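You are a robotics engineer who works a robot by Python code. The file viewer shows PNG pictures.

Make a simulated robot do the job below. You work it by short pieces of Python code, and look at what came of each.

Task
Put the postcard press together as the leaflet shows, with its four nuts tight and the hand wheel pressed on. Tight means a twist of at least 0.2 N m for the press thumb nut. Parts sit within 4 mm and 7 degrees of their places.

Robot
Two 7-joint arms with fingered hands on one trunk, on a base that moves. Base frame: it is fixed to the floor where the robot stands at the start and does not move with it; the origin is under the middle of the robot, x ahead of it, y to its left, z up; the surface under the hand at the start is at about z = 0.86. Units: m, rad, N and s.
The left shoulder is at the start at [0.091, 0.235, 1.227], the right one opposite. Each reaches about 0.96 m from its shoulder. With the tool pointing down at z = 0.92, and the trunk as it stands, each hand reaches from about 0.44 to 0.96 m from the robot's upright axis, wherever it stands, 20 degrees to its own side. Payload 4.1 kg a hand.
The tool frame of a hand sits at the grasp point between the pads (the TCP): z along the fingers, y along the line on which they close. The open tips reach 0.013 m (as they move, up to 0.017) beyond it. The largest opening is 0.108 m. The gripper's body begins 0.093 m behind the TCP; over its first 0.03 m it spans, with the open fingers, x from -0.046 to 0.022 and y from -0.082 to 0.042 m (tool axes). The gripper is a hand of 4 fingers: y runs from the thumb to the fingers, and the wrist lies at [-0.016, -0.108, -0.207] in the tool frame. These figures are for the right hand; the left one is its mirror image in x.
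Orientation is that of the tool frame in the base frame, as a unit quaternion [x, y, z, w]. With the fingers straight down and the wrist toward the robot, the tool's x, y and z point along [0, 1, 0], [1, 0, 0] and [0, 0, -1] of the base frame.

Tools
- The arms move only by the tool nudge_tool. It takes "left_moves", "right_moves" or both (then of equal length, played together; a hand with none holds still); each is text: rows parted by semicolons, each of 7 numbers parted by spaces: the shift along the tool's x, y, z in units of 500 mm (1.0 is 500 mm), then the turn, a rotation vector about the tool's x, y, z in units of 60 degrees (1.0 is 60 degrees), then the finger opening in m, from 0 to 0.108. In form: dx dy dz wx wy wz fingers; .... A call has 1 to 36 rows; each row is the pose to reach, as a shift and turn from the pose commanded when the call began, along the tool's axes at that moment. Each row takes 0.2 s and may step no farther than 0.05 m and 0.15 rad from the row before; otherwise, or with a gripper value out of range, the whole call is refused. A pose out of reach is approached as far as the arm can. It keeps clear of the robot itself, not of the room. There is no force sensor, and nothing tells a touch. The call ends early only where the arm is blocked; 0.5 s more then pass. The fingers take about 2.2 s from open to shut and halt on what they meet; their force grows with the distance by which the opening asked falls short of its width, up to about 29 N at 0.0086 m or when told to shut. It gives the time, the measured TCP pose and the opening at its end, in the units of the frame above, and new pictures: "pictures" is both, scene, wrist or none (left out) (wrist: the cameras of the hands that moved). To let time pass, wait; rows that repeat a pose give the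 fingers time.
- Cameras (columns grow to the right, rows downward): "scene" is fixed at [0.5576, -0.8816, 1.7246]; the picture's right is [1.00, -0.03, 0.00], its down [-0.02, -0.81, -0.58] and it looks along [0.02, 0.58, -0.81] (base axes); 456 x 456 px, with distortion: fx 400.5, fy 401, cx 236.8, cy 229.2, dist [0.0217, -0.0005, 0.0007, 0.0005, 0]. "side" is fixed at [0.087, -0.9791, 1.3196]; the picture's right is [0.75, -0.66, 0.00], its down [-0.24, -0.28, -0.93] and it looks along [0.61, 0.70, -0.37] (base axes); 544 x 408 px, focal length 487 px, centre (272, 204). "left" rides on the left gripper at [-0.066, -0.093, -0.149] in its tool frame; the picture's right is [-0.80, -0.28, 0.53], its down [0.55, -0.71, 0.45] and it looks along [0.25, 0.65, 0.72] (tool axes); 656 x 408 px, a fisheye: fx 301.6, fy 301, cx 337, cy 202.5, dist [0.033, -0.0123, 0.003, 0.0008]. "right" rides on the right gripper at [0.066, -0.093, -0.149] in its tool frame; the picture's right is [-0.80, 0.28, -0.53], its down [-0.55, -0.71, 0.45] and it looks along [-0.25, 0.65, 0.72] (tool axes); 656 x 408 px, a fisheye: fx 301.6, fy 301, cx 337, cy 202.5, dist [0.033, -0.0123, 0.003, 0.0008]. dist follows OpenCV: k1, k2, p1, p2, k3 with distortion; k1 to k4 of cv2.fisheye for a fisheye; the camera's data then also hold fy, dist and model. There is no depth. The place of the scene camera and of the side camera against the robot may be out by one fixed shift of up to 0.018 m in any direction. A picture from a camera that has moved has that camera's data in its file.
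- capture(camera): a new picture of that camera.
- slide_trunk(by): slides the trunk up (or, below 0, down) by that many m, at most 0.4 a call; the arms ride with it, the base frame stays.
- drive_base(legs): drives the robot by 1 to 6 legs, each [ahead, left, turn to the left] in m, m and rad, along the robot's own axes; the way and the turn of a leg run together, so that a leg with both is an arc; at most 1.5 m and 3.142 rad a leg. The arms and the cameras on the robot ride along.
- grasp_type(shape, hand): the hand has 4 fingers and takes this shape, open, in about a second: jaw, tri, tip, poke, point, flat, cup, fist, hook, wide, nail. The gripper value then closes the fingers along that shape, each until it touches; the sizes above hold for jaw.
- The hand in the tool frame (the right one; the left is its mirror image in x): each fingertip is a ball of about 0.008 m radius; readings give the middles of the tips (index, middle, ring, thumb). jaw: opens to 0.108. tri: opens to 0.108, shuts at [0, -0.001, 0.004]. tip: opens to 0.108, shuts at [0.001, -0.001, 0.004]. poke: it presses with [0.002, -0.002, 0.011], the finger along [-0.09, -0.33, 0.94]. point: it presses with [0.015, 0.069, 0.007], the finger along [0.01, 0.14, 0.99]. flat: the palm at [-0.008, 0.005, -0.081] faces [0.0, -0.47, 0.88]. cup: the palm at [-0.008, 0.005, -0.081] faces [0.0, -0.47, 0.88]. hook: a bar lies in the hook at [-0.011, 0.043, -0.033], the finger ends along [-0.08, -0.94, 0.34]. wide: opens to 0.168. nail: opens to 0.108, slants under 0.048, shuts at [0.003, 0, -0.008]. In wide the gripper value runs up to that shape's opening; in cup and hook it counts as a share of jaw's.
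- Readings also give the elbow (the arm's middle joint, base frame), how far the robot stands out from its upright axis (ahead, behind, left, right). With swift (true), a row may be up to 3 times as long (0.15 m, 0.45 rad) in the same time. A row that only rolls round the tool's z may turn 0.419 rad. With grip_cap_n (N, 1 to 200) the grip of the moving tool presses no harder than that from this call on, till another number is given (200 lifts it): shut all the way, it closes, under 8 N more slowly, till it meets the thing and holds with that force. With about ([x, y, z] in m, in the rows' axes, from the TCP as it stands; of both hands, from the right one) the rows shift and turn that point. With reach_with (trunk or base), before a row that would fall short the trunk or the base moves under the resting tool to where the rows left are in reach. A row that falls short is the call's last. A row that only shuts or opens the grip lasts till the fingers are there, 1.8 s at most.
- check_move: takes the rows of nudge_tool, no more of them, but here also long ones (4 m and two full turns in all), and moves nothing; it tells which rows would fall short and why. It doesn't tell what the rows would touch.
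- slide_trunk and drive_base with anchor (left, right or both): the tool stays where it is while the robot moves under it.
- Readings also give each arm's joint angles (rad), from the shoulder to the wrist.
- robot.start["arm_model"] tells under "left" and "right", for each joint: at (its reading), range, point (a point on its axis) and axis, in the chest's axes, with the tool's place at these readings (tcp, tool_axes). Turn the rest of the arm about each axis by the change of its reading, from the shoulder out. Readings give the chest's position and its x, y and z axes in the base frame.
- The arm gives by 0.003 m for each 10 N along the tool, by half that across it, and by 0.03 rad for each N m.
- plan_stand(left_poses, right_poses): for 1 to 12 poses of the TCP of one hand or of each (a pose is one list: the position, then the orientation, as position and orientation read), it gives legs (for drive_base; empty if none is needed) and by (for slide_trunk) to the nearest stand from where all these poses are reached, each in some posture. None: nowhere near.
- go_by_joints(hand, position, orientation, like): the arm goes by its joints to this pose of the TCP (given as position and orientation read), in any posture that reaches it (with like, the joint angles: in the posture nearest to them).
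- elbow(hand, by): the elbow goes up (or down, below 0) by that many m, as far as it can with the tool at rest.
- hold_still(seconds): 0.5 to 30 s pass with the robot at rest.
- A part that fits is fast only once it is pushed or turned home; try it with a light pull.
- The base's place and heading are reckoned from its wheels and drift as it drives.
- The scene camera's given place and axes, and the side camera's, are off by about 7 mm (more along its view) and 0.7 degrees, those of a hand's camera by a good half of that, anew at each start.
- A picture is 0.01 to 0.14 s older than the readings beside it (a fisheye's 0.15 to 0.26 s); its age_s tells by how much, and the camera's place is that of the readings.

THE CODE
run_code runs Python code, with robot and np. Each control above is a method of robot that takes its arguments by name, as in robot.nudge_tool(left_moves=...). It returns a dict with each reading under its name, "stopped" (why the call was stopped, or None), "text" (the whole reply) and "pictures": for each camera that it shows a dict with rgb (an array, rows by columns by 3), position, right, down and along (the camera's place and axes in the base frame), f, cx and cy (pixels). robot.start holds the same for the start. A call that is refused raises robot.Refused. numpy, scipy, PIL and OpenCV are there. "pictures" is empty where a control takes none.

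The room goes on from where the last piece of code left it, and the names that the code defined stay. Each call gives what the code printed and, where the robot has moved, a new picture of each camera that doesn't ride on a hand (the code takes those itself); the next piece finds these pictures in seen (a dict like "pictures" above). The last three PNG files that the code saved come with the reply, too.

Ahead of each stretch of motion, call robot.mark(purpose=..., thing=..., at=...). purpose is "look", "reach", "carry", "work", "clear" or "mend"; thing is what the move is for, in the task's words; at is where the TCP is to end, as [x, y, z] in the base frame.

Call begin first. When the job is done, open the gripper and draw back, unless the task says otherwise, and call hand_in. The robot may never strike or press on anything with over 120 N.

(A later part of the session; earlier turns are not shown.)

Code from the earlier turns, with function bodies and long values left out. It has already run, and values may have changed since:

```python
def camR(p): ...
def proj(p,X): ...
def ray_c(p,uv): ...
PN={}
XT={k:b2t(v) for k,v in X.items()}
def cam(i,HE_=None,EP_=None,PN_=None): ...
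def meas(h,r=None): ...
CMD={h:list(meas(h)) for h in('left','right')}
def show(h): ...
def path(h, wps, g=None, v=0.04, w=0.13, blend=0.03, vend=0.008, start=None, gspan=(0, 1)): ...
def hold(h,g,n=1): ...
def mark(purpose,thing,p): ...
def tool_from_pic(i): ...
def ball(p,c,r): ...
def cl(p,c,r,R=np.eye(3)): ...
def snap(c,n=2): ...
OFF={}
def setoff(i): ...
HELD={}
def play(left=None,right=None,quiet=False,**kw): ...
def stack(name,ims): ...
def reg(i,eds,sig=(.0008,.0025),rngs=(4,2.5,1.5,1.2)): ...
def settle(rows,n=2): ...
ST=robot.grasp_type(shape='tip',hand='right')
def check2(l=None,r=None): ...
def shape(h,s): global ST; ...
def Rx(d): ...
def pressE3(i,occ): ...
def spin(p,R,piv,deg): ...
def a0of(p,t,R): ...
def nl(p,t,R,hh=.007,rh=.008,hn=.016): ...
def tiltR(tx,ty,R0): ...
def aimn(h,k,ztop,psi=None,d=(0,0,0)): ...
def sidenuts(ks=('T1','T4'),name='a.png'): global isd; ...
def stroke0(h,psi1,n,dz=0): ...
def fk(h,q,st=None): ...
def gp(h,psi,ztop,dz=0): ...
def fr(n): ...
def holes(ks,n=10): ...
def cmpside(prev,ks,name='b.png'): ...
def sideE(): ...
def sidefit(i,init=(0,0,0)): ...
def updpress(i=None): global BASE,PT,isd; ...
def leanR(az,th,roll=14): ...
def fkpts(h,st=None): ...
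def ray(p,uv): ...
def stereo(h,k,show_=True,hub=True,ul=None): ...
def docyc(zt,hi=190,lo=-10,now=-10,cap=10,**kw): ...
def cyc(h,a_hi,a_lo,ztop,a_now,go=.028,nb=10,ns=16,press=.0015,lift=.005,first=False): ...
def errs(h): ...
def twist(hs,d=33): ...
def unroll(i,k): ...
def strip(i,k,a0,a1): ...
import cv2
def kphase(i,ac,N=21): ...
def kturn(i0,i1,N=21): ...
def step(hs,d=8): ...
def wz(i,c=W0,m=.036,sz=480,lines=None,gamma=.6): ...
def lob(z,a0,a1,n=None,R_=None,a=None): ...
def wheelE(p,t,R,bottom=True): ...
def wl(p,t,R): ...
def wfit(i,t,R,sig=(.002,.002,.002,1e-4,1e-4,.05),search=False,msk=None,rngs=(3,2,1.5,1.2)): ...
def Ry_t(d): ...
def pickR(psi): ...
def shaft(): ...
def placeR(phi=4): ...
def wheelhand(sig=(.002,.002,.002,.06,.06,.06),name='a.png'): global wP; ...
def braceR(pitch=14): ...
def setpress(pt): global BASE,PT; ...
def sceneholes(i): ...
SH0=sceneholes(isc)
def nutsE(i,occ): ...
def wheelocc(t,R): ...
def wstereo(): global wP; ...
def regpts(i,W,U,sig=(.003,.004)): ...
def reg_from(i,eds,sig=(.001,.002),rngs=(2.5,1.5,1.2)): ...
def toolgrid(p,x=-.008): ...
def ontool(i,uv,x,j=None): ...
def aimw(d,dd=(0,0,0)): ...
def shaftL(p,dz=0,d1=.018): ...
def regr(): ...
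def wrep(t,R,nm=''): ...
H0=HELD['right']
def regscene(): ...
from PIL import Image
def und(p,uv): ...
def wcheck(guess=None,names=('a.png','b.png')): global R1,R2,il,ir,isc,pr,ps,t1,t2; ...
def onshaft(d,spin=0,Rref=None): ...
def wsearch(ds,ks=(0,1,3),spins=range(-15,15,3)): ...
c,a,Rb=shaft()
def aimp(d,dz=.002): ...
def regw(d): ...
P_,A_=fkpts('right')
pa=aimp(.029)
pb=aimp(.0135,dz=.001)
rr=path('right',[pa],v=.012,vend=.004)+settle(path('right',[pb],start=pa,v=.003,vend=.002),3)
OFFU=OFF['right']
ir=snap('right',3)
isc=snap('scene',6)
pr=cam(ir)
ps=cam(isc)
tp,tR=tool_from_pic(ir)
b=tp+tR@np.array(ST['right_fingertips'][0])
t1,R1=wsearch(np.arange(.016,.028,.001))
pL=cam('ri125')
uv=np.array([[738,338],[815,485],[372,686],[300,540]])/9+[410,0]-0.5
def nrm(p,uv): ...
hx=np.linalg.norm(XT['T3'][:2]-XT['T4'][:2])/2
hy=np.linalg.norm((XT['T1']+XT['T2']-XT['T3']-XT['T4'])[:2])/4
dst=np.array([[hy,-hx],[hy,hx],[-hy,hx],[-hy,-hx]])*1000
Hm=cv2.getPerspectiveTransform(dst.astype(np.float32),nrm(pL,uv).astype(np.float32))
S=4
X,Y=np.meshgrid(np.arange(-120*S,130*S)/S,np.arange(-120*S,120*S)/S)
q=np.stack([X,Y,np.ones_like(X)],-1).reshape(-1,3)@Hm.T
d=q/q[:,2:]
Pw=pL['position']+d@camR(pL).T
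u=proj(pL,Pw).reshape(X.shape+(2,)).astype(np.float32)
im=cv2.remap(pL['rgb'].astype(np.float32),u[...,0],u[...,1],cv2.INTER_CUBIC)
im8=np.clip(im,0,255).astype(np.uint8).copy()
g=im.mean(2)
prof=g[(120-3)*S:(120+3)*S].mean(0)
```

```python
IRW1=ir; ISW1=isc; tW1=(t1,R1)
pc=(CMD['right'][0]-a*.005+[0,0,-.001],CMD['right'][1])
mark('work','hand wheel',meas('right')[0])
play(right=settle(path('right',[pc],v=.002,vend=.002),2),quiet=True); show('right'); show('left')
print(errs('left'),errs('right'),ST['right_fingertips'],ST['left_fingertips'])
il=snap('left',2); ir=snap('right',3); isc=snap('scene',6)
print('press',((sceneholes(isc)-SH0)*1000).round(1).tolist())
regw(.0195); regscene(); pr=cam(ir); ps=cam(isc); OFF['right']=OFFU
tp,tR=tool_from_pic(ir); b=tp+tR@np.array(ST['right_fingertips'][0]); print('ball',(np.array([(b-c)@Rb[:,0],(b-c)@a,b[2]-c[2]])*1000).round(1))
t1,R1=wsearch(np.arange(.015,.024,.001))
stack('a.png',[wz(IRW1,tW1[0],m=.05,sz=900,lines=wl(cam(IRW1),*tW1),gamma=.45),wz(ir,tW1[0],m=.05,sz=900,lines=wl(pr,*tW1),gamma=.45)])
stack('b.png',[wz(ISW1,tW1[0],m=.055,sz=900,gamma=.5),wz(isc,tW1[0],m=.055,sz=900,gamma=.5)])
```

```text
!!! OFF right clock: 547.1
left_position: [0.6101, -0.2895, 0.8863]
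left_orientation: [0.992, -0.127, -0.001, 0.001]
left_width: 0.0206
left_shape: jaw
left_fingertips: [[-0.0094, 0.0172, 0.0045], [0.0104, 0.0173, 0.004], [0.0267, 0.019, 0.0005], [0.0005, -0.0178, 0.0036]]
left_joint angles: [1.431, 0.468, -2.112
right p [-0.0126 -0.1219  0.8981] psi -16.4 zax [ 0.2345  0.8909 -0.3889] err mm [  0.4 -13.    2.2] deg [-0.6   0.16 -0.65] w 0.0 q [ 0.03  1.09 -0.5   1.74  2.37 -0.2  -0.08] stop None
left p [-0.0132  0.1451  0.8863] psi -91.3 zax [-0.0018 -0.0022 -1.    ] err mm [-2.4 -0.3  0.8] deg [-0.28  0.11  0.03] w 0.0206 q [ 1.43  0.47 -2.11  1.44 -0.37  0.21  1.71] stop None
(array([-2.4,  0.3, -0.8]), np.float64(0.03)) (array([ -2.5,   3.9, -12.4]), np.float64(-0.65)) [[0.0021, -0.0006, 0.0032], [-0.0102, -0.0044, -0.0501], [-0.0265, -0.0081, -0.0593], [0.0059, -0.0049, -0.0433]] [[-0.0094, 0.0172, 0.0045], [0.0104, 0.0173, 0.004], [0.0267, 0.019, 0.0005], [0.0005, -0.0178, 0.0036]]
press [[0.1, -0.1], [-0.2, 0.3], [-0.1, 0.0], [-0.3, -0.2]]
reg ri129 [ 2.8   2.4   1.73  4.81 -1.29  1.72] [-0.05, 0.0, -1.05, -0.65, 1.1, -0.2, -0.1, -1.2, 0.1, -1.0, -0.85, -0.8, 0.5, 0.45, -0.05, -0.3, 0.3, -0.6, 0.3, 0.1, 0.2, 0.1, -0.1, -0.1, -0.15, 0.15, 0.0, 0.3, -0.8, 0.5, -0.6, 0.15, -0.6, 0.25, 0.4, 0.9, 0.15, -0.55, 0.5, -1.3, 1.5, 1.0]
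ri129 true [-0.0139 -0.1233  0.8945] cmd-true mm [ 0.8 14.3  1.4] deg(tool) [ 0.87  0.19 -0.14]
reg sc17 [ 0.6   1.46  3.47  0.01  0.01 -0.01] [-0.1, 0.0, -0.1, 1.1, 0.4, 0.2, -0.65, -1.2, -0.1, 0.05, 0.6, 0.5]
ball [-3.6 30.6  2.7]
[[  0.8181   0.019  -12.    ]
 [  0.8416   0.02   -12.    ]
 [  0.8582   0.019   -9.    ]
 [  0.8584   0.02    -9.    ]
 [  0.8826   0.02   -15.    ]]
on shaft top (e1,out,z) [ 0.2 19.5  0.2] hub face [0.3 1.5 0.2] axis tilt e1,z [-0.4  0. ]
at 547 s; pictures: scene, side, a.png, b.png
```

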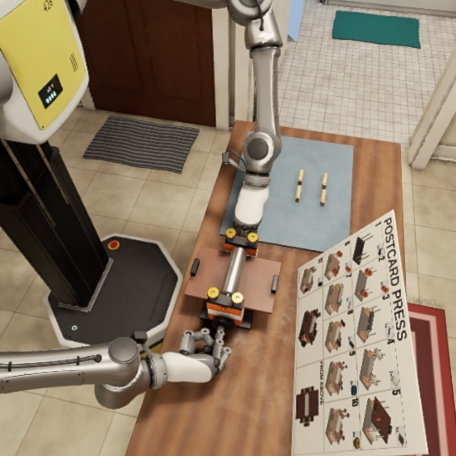

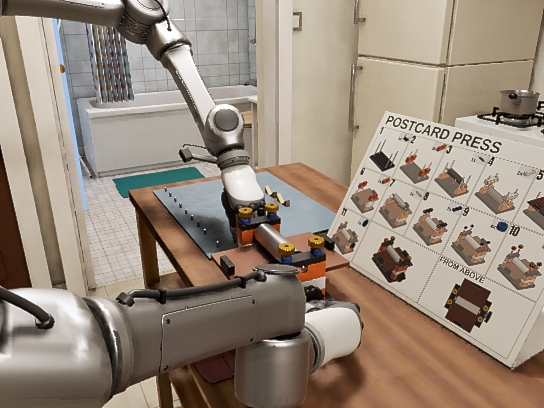

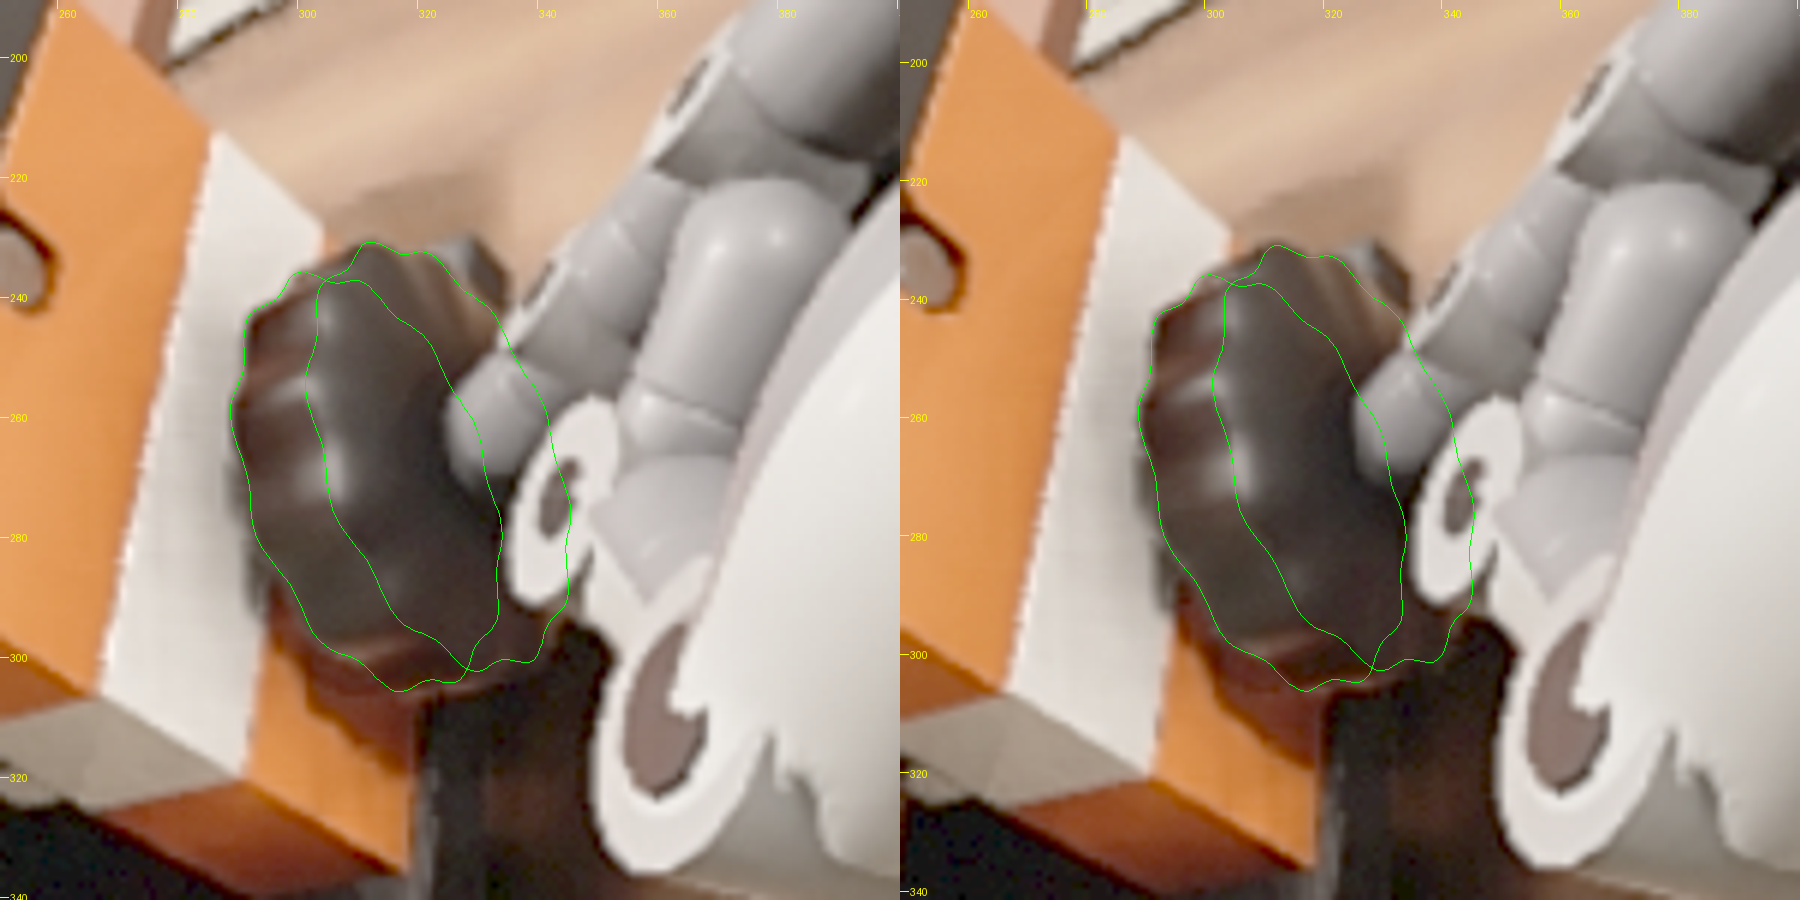

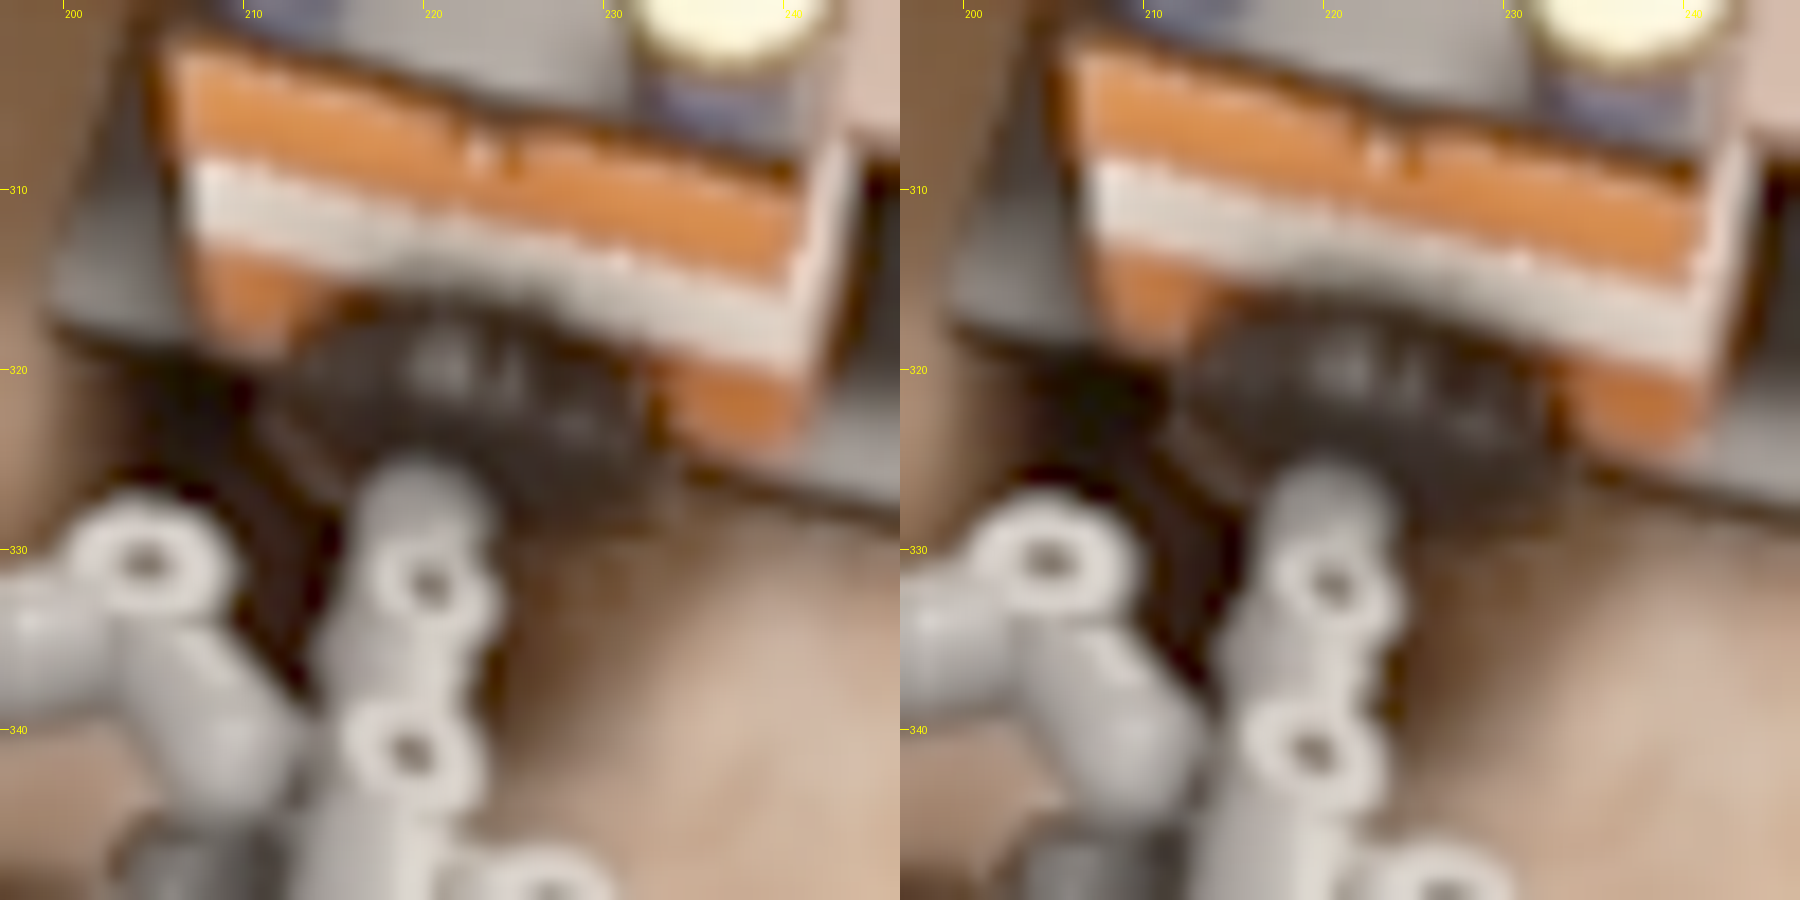

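```python
HELD['right']=H0; OFF['right']=(np.array([.001,.0009,.0031]),np.eye(3))
pG=aimw(.0175); pS=(pG[0]+a*.036+[0,0,.004],pG[1])
pr0=CMD['right'][0]
rr=path('right',[(pr0+a*.020+[0,0,.002],None),pS],v=.012,w=.08,blend=.006)
pl0=CMD['left'][0]
LEND=np.array([-.04,.25,1.06])
ll=path('left',[(pl0-a*.03+[0,0,.012],None),(np.array([-.025,.21,.98]),None),(LEND,None)],g=.108,v=.03,blend=.012,gspan=(.35,1))
print(len(ll),len(rr))
if check2(ll,rr):
    mark('clear','hand wheel',pS[0]-OFF['right'][0])
    play(left=ll,right=rr)
    mark('reach','hand wheel',pG[0]-OFF['right'][0])
    shape('right','tri')
    il=snap('left',3); ir=snap('right',3); isc=snap('scene',6)
    regw(.0195); regscene(); pr=cam(ir); ps=cam(isc)
    t1,R1=wsearch(np.arange(.016,.024,.001)); tW2=(t1,R1); IRW2=ir; ISW2=isc
    print('press',((sceneholes(isc)-SH0)*1000).round(1).tolist())
    stack('a.png',[wz(ir,t1,m=.06,sz=900,lines=wl(pr,t1,R1),gamma=.45),wz(isc,t1,m=.06,sz=900,lines=wl(ps,t1,R1),gamma=.5)])
    Image.fromarray(cam(il)['rgb'].astype(np.uint8)).resize((1312,816)).save('b.png')
```

```text
9 5
every row is in reach
left p [-0.0407  0.2485  1.0614] psi -91.5 zax [-0.0004  0.004  -1.    ] err mm [-0.7 -1.5  1.4] deg [ 0.08  0.03 -0.2 ] w 0.0593 q [ 1.78  0.87 -2.2   1.9  -0.39  0.28  1.79] stop None
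right p [-0.0083 -0.1418  0.9008] psi -2.2 zax [ 0.0111  0.9424 -0.3344] err mm [ 1.5  1.9 -0.2] deg [0.02 0.28 0.14] w 0.0 q [ 0.1   1.   -0.37  1.46  2.42 -0.72 -0.21] stop None
reg ri130 [ 3.77  3.38  0.45  4.32 -6.72  3.51] [-0.55, -0.6, None, None, -0.8, -0.5, 0.2, -0.4, -0.2, -1.6, -0.7, 0.8, 0.7, -0.2, -0.6, 0.5, -0.7, 0.0, 0.6, -0.05, 0.15, -0.1, -0.05, -0.2, 0.5, 1.0, 0.6, -0.0, -0.1, 0.3, -1.4, 0.95, 0.2, -0.2, 0.3, -0.3, 0.6, -0.55, 0.05, -0.15, 0.2, 0.2, 0.8]
ri130 true [-0.0104 -0.1456  0.8978] cmd-true mm [0.7 1.9 3.2] deg(tool) [-0.06 -0.58 -0.27]
reg sc18 [ 0.59  1.51  3.48  0.01  0.   -0.01] [-0.1, -0.05, -0.1, 1.0, 0.35, 0.2, -0.7, -0.85, -0.1, 0.05, 0.7, 0.6]
[[  0.6485   0.02   -12.    ]
 [  0.6561   0.021  -12.    ]
 [  0.6606   0.021   -9.    ]
 [  0.7101   0.02    -9.    ]
 [  0.7222   0.021  -15.    ]]
on shaft top (e1,out,z) [-0.1 20.7  0.2] hub face [-0.   2.7 -0.1] axis tilt e1,z [-0.1  0.8]
press [[1.2, -2.7], [1.0, -1.9], [0.8, -0.9], [0.5, -1.2]]
at 550 s; pictures: scene, side, a.png, b.png
```

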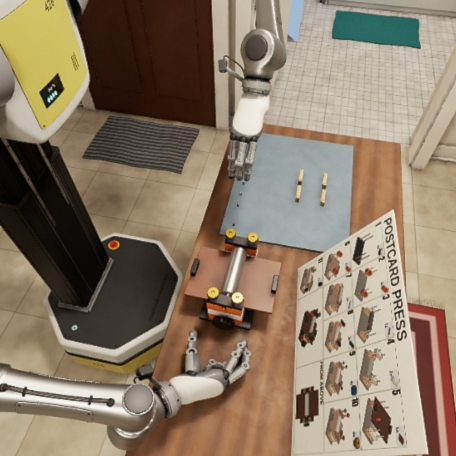

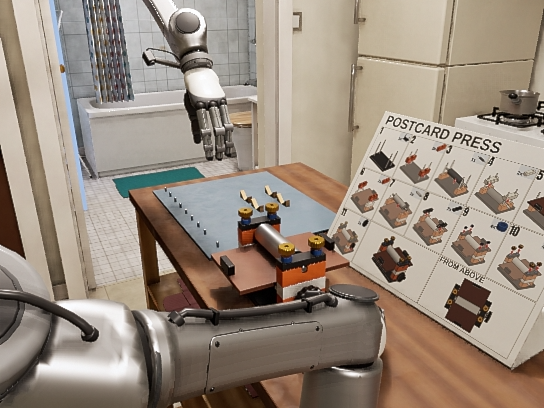

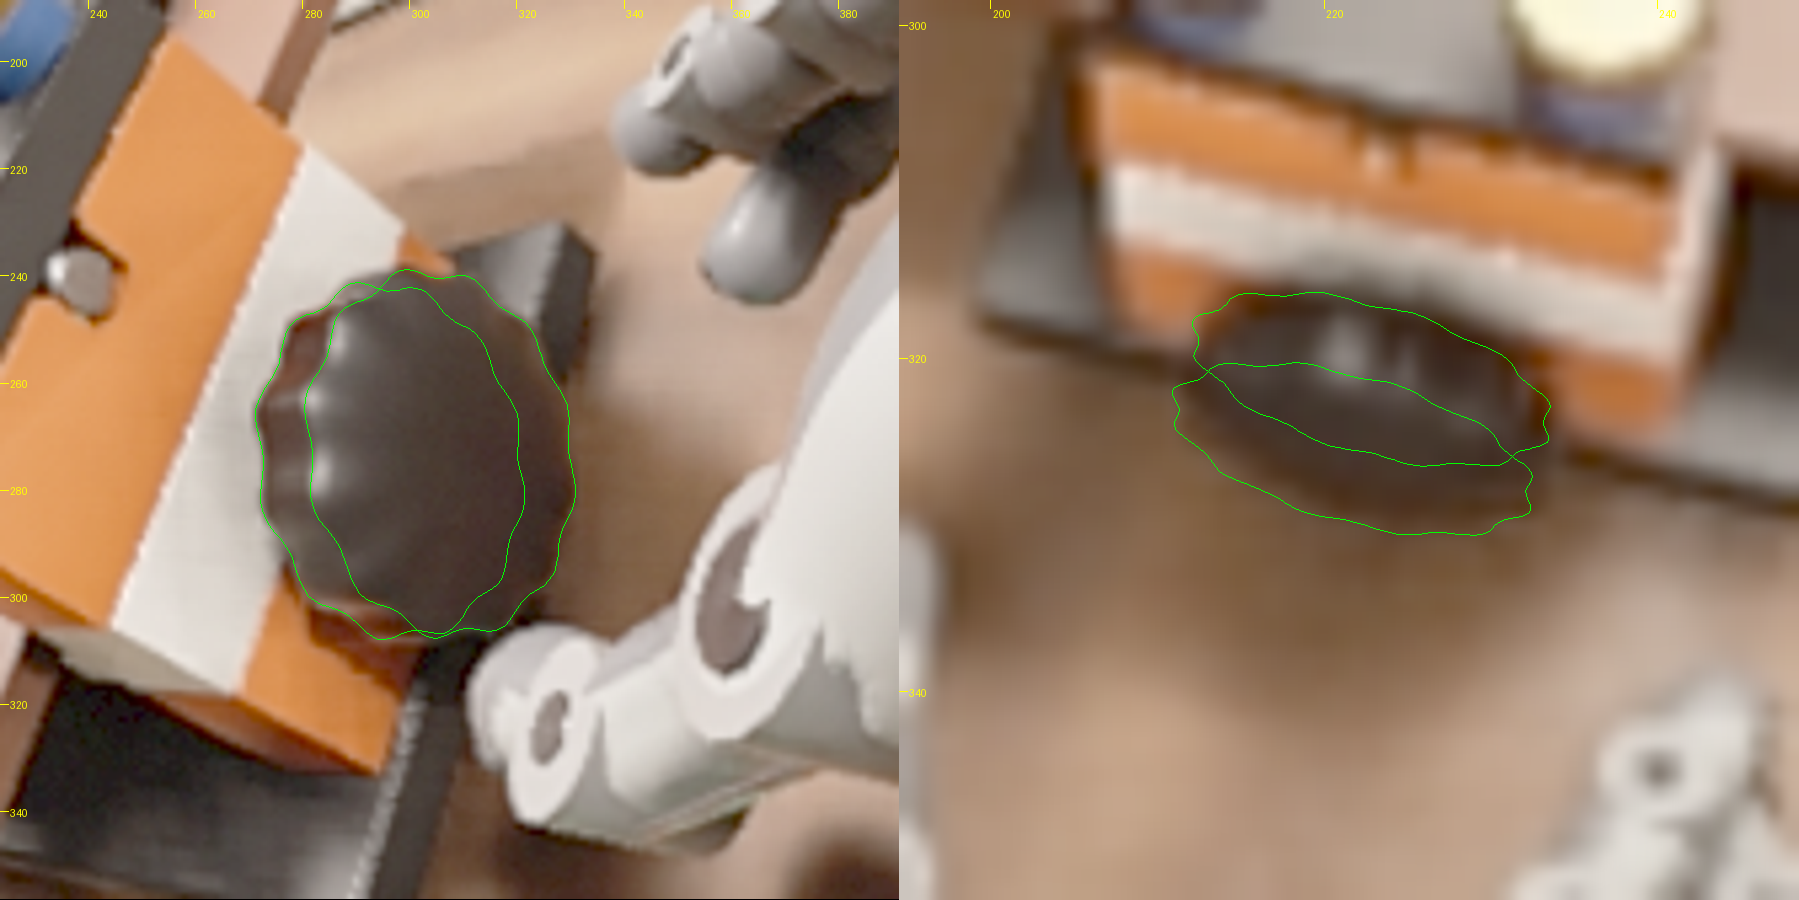

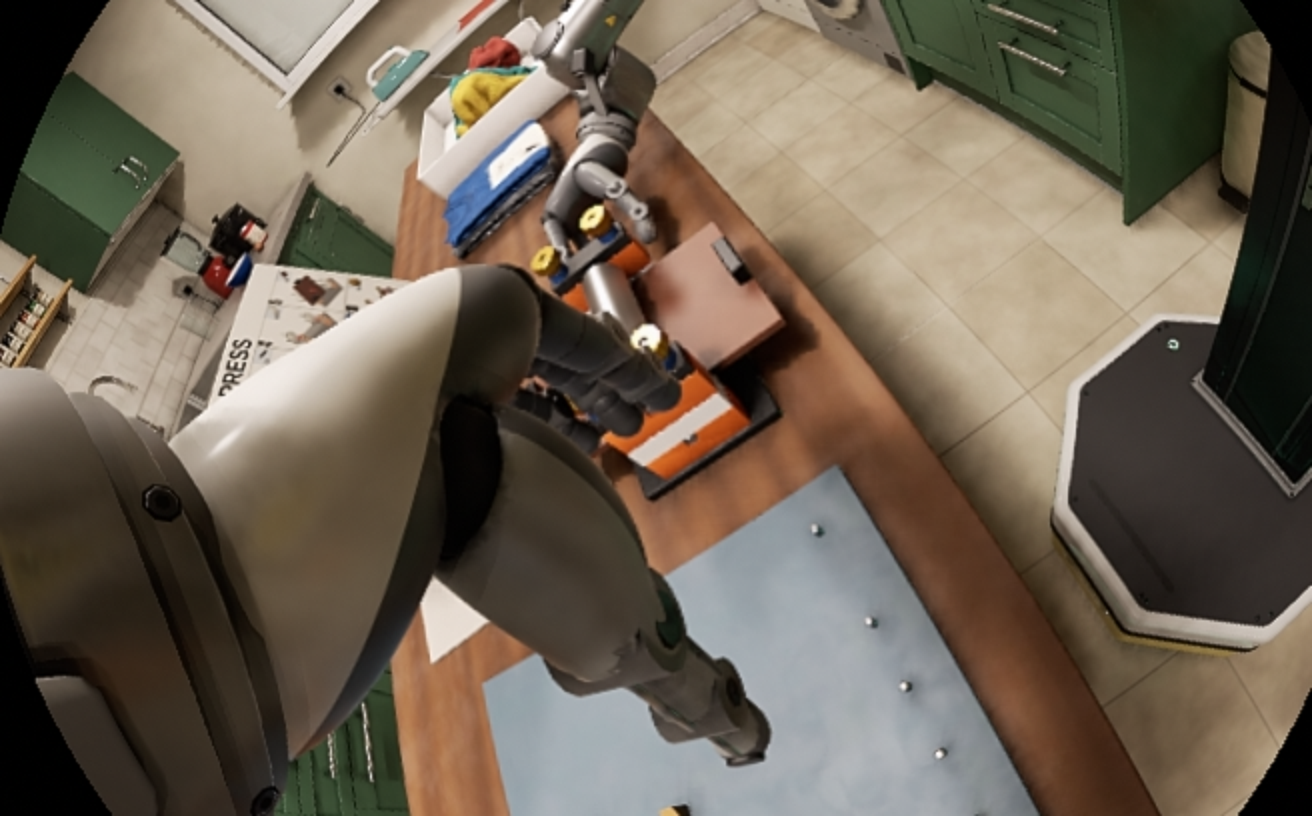

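```python
PN.pop(isc,None); print('press',((sceneholes(isc)-SH0)*1000).round(1).tolist())
pG=aimw(.018)
rr=settle(path('right',[(pG[0]+a*.012,pG[1]),pG],g=.06,v=.01,blend=.004,vend=.004,gspan=(0,.7)),1)
play(right=rr,grip_cap_n=5); e0=errs('right'); print(e0,ST['right_fingertips'])
play(right=hold('right',0.,2),grip_cap_n=5); e1_=errs('right'); print(e1_,ST['right_fingertips']); m1=meas('right')[0]
ir=snap('right',3); isc=snap('scene',6); IRW3=ir; ISW3=isc
stack('a.png',[wz(ir,t1,m=.06,sz=900,gamma=.45),wz(isc,t1,m=.06,sz=900,gamma=.5)])
```

```text
press [[0.2, -1.1], [0.2, -0.2], [-0.2, 0.0], [-0.3, -0.3]]
right p [-0.0073 -0.1052  0.8971] psi -2.3 zax [ 0.0153  0.9408 -0.3385] err mm [1.7 2.  0. ] deg [ 0.35  0.07 -0.02] w 0.0611 q [ 0.11  0.99 -0.42  1.54  2.38 -0.61 -0.18] stop None
(array([0.8, 1.6, 1.9]), np.float64(-0.02)) [[0.0086, 0.0388, 0.0031], [-0.0086, 0.0379, 0.0038], [-0.0265, -0.0081, -0.0593], [-0.0035, -0.0402, 0.0021]]
right p [-0.0072 -0.1053  0.8975] psi -2.3 zax [ 0.0153  0.9408 -0.3385] err mm [1.8 1.8 0.4] deg [ 0.35  0.07 -0.02] w 0.0443 q [ 0.11  0.99 -0.42  1.54  2.38 -0.61 -0.18] stop None
(array([1.1, 1.7, 1.6]), np.float64(-0.02)) [[0.0095, 0.0292, 0.0036], [-0.0097, 0.0281, 0.0049], [-0.0268, -0.0076, -0.0658], [-0.0026, -0.0314, 0.0035]]
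at 554 s; pictures: scene, side, a.png
```

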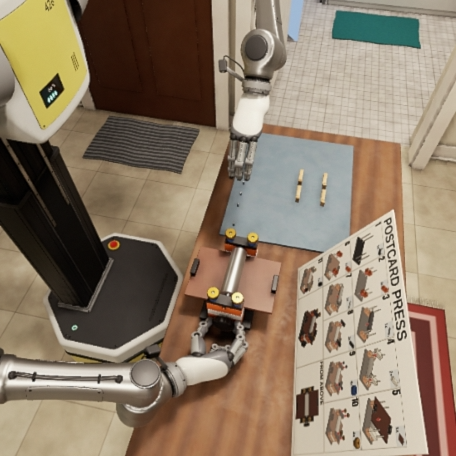

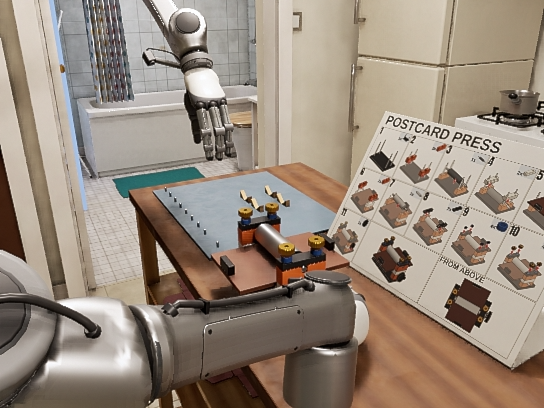

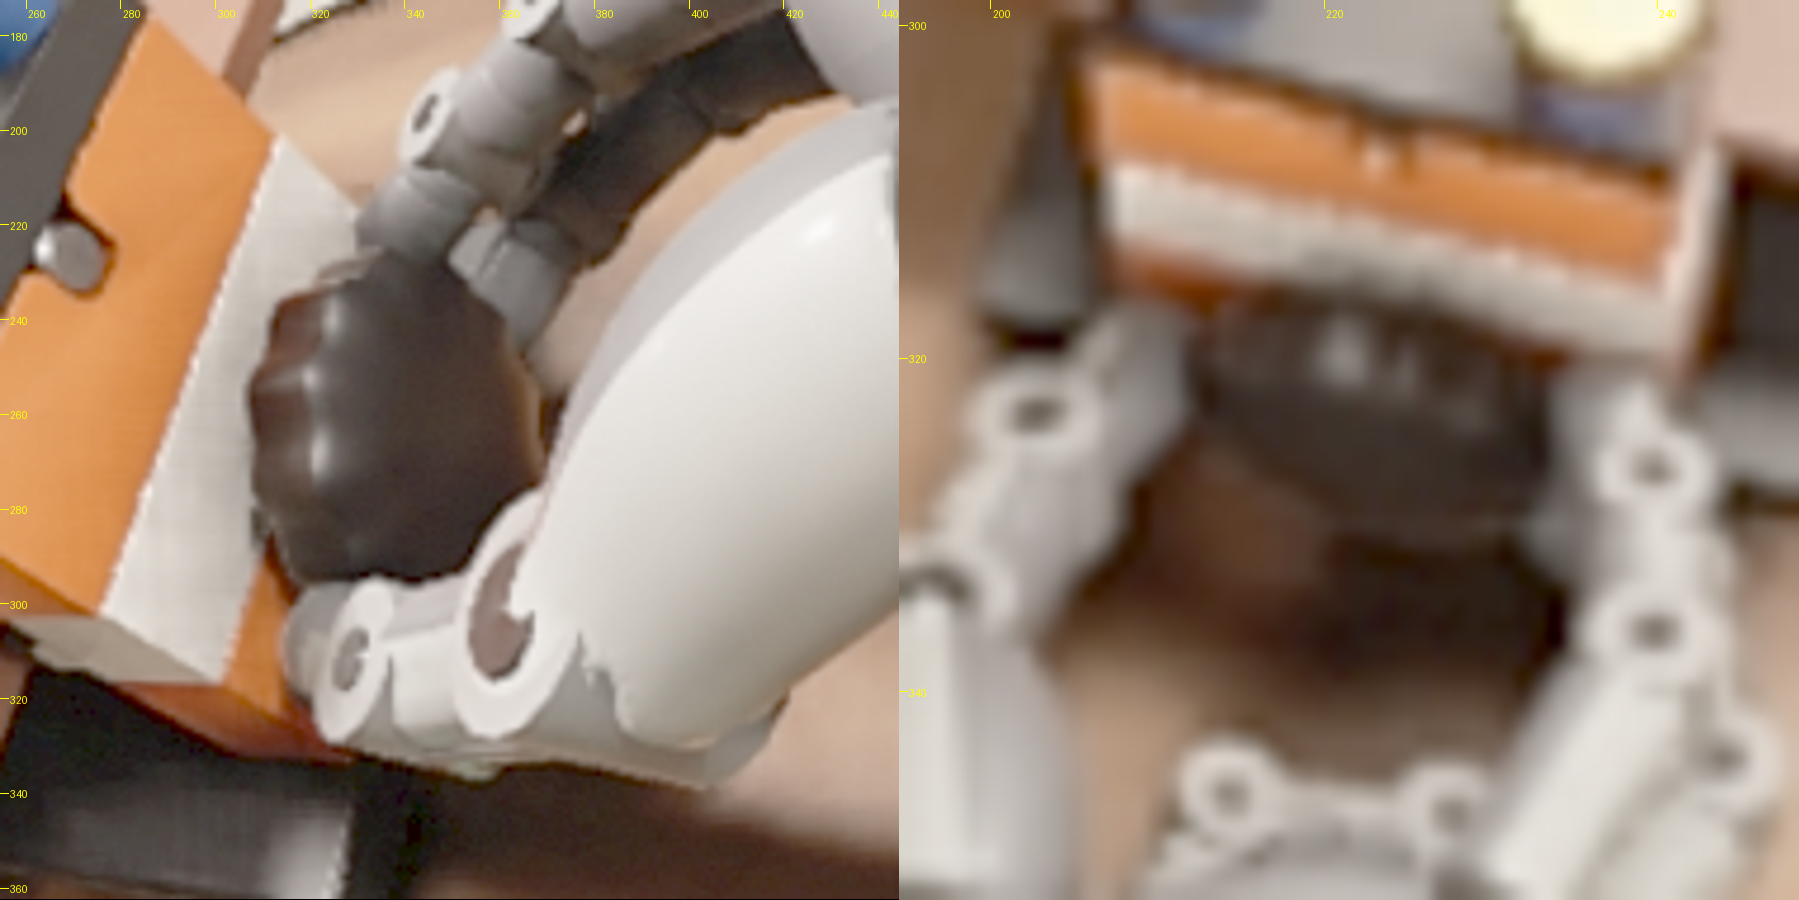

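```python
pP=(CMD['right'][0]+a*.004,CMD['right'][1])
mark('work','hand wheel',pP[0]-OFF['right'][0])
play(right=settle(path('right',[pP],v=.002,vend=.002),1),grip_cap_n=5); print(errs('right'),ST['right_fingertips'],(meas('right')[0]-m1)*1000)
ir=snap('right',3); isc=snap('scene',6)
cur=(ir,isc); OFFU=OFF['right']
for i,j in((IRW3,ISW3),cur):
    ir,isc=i,j; regw(.0195); tt=wsearch(np.arange(.017,.026,.001))
OFF['right']=OFFU
stack('a.png',[wz(IRW3,t1,m=.05,sz=900,lines=wl(cam(IRW3),*tW2),gamma=.45),wz(ir,t1,m=.05,sz=900,lines=wl(cam(ir),*tW2),gamma=.45)])
stack('b.png',[wz(ISW3,t1,m=.055,sz=900,gamma=.5),wz(isc,t1,m=.055,sz=900,gamma=.5)])
```

```text
right p [-0.0077 -0.1083  0.8968] psi -2.3 zax [ 0.016  0.941 -0.338] err mm [ 1.4  2.9 -0.3] deg [ 0.38 -0.15  0.01] w 0.0429 q [ 0.1   0.99 -0.41  1.54  2.38 -0.62 -0.18] stop None
(array([0.8, 1.3, 2.8]), np.float64(0.01)) [[0.0087, 0.0307, 0.0033], [-0.01, 0.0278, 0.0051], [-0.0273, -0.005, -0.0685], [-0.0023, -0.0308, 0.0029]] [-0.5467 -2.9036 -0.7   ]
reg ri131 [ 3.81  3.48  0.05  6.07 -6.97  3.3 ] [-0.85, -0.6, -1.2, None, 0.9, -0.3, 0.2, 0.2, -0.15, -1.5, 0.4, 0.7, 0.6, 0.1, -0.5, 0.3, -1.0, -0.15, 0.4, 0.0, 0.1, -0.1, -0.1, -0.1, 1.3, 0.2, -0.3, -0.2, 0.1, 0.2, 0.2, -0.1, -0.3, 0.25, -0.25, 0.1, 0.9, 0.5]
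ri131 true [-0.0096 -0.1082  0.8948] cmd-true mm [0.6 1.1 2.3] deg(tool) [ 0.21 -0.81  0.01]
[[  0.7172   0.02   -12.    ]
 [  0.7809   0.02   -15.    ]
 [  0.797    0.02    -9.    ]
 [  0.917    0.02    12.    ]
 [  0.9363   0.019  -12.    ]]
on shaft top (e1,out,z) [-0.2 19.8 -0.1] hub face [-0.4  1.8 -0.1] axis tilt e1,z [0.7 0.1]
reg ri132 [ 3.73  4.35 -0.25  4.45 -8.34  3.47] [-0.9, -0.8, None, None, -0.05, -0.4, 0.2, 0.1, -0.2, -1.6, 0.45, 0.8, 0.8, 0.1, -0.4, 0.4, -0.75, 0.0, 0.7, 0.1, 0.1, 0.0, -0.05, -0.1, 0.3, -0.35, 0.2, -0.15, 0.2, 0.1, 0.05, -0.65, 0.0, 1.25, 0.1, -0.35, 0.25, -0.35, 0.2, 0.8, 0.7]
ri132 true [-0.0095 -0.1105  0.8945] cmd-true mm [ 0.3 -0.7  2.6] deg(tool) [ 0.14 -0.97  0.03]
[[  0.7481   0.021  -12.    ]
 [  0.8059   0.021  -15.    ]
 [  0.8328   0.021   -9.    ]
 [  0.8526   0.022  -12.    ]
 [  0.8794   0.022   -9.    ]]
on shaft top (e1,out,z) [-0.1 21.2 -0.1] hub face [-0.1  3.2  0.1] axis tilt e1,z [ 0.  -0.5]
at 555 s; pictures: scene, side, a.png, b.png
```

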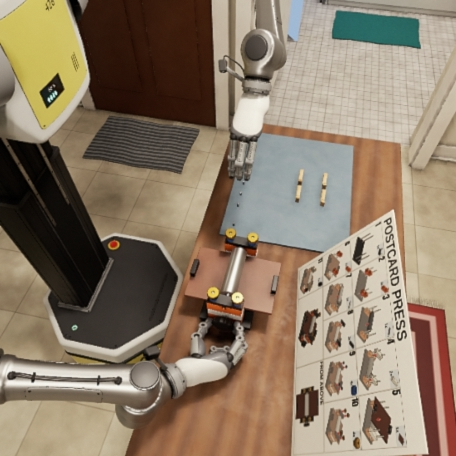

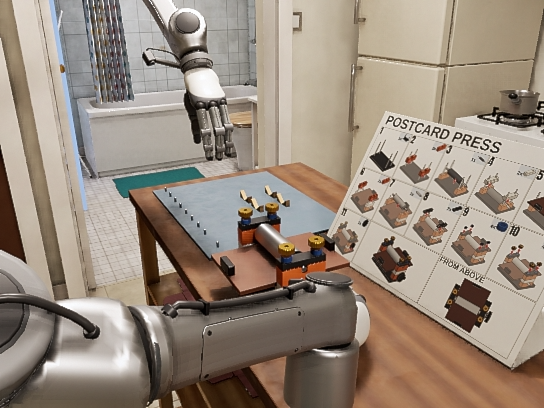

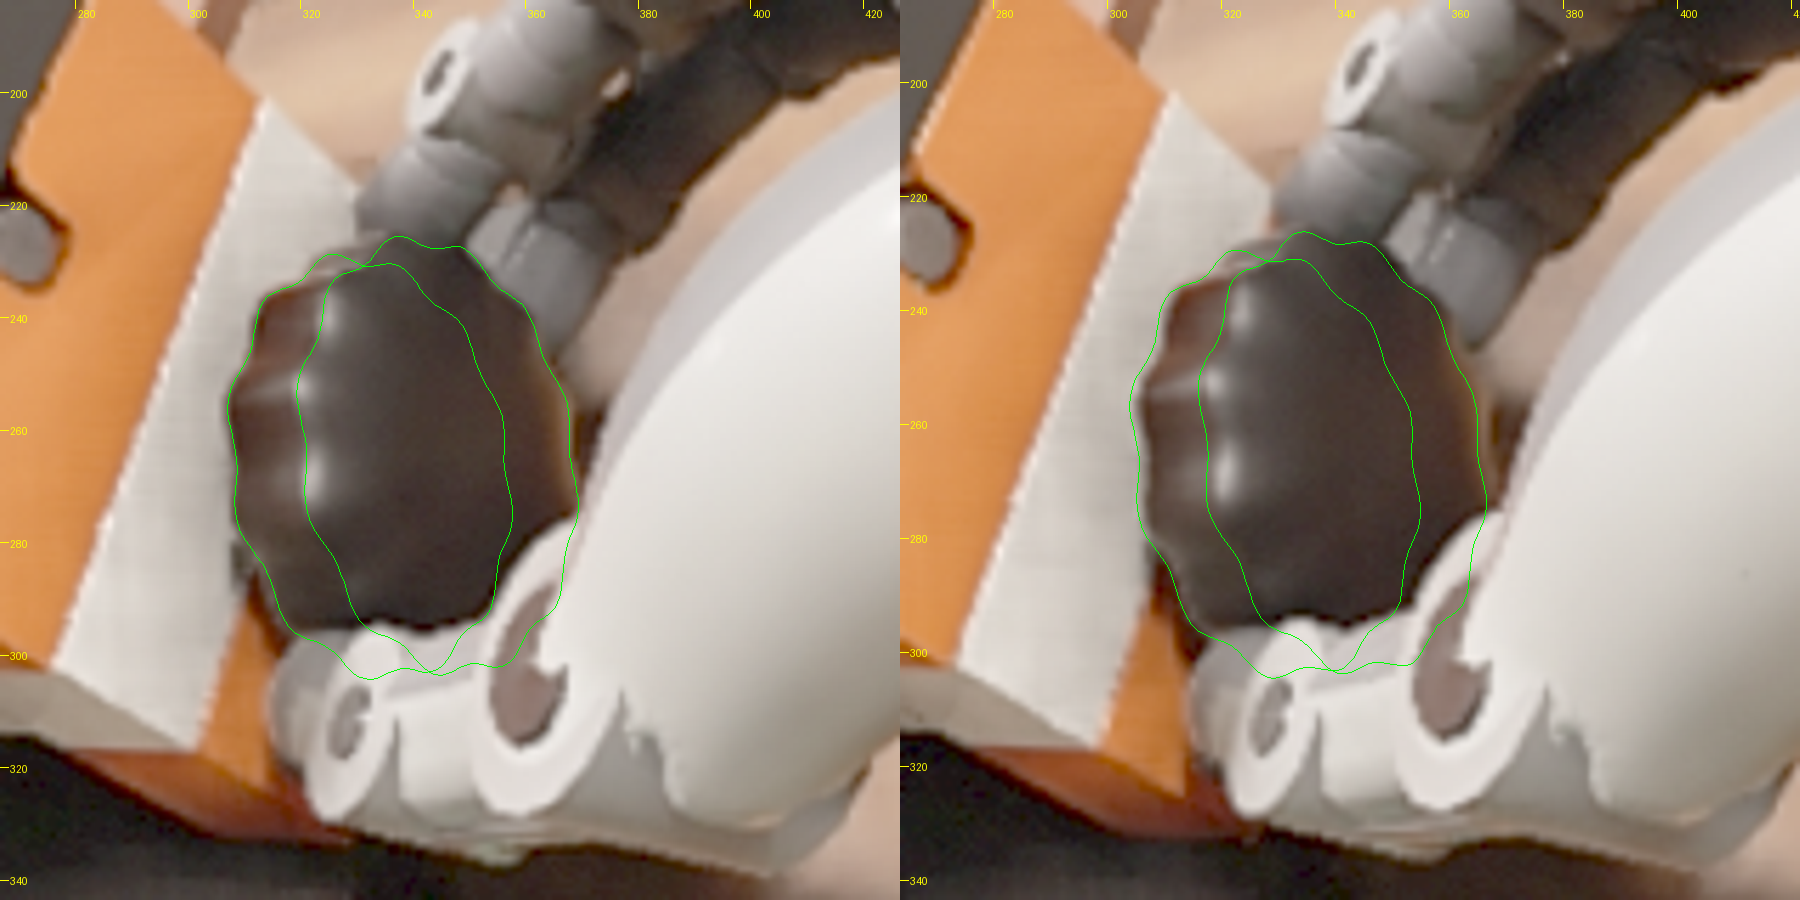

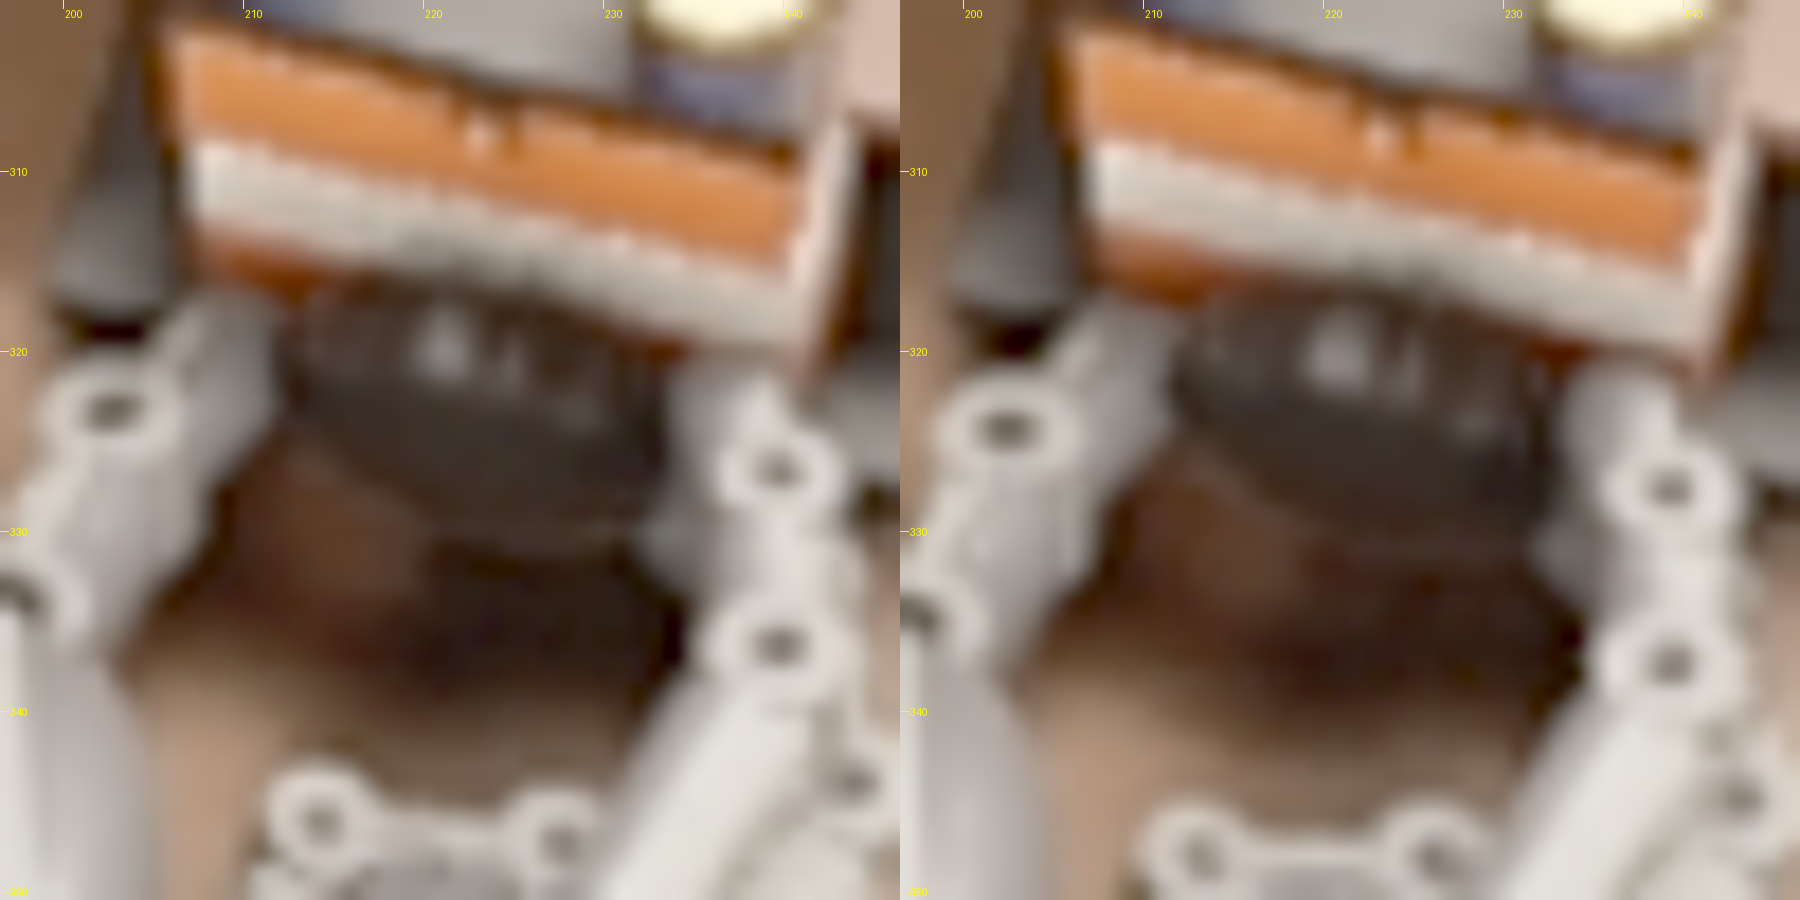

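```python
IL0=il; il=snap('left',8)
pl_=cam(il); cLs=np.r_[((XT['T1']+XT['T2'])/2)[:2],.8925]-a*.011
print(proj(pl_,cLs),proj(pl_,cLs-a*.001),proj(cam(IL0),cLs))
stack('a.png',[wz(IL0,cLs,m=.025,sz=900,gamma=.6),wz(il,cLs,m=.025,sz=900,gamma=.6)])
g0=cam(IL0)['rgb'].astype(np.float32); g1=pl_['rgb'].astype(np.float32)
u=proj(pl_,cLs)[0].round().astype(int); k=30
A0=g0[u[1]-k:u[1]+k,u[0]-k:u[0]+k]; A1=g1[u[1]-k:u[1]+k,u[0]-k:u[0]+k]
w=np.eye(2,3,dtype=np.float32); cc,w=cv2.findTransformECC(A0.mean(2),A1.mean(2),w,cv2.MOTION_TRANSLATION,(3,100,1e-6),None,1); print(cc,w)
A1w=cv2.warpAffine(A1,w,(2*k,2*k),flags=cv2.INTER_CUBIC|cv2.WARP_INVERSE_MAP,borderMode=cv2.BORDER_REPLICATE)
up_=lambda x:Image.fromarray(np.clip(x,0,255).astype(np.uint8)).resize((600,600),Image.BICUBIC)
stack('b.png',[up_(A0),up_(A1w),up_(128+3*(A1w-A0))])
```

```text
[[345.4561 220.0075]] [[345.6826 220.5404]] [[345.4444 220.1494]]
0.9935713372728652 [[ 1.      0.     -0.0831]
 [ 0.      1.     -0.2427]]
at 555 s; pictures: a.png, b.png
```

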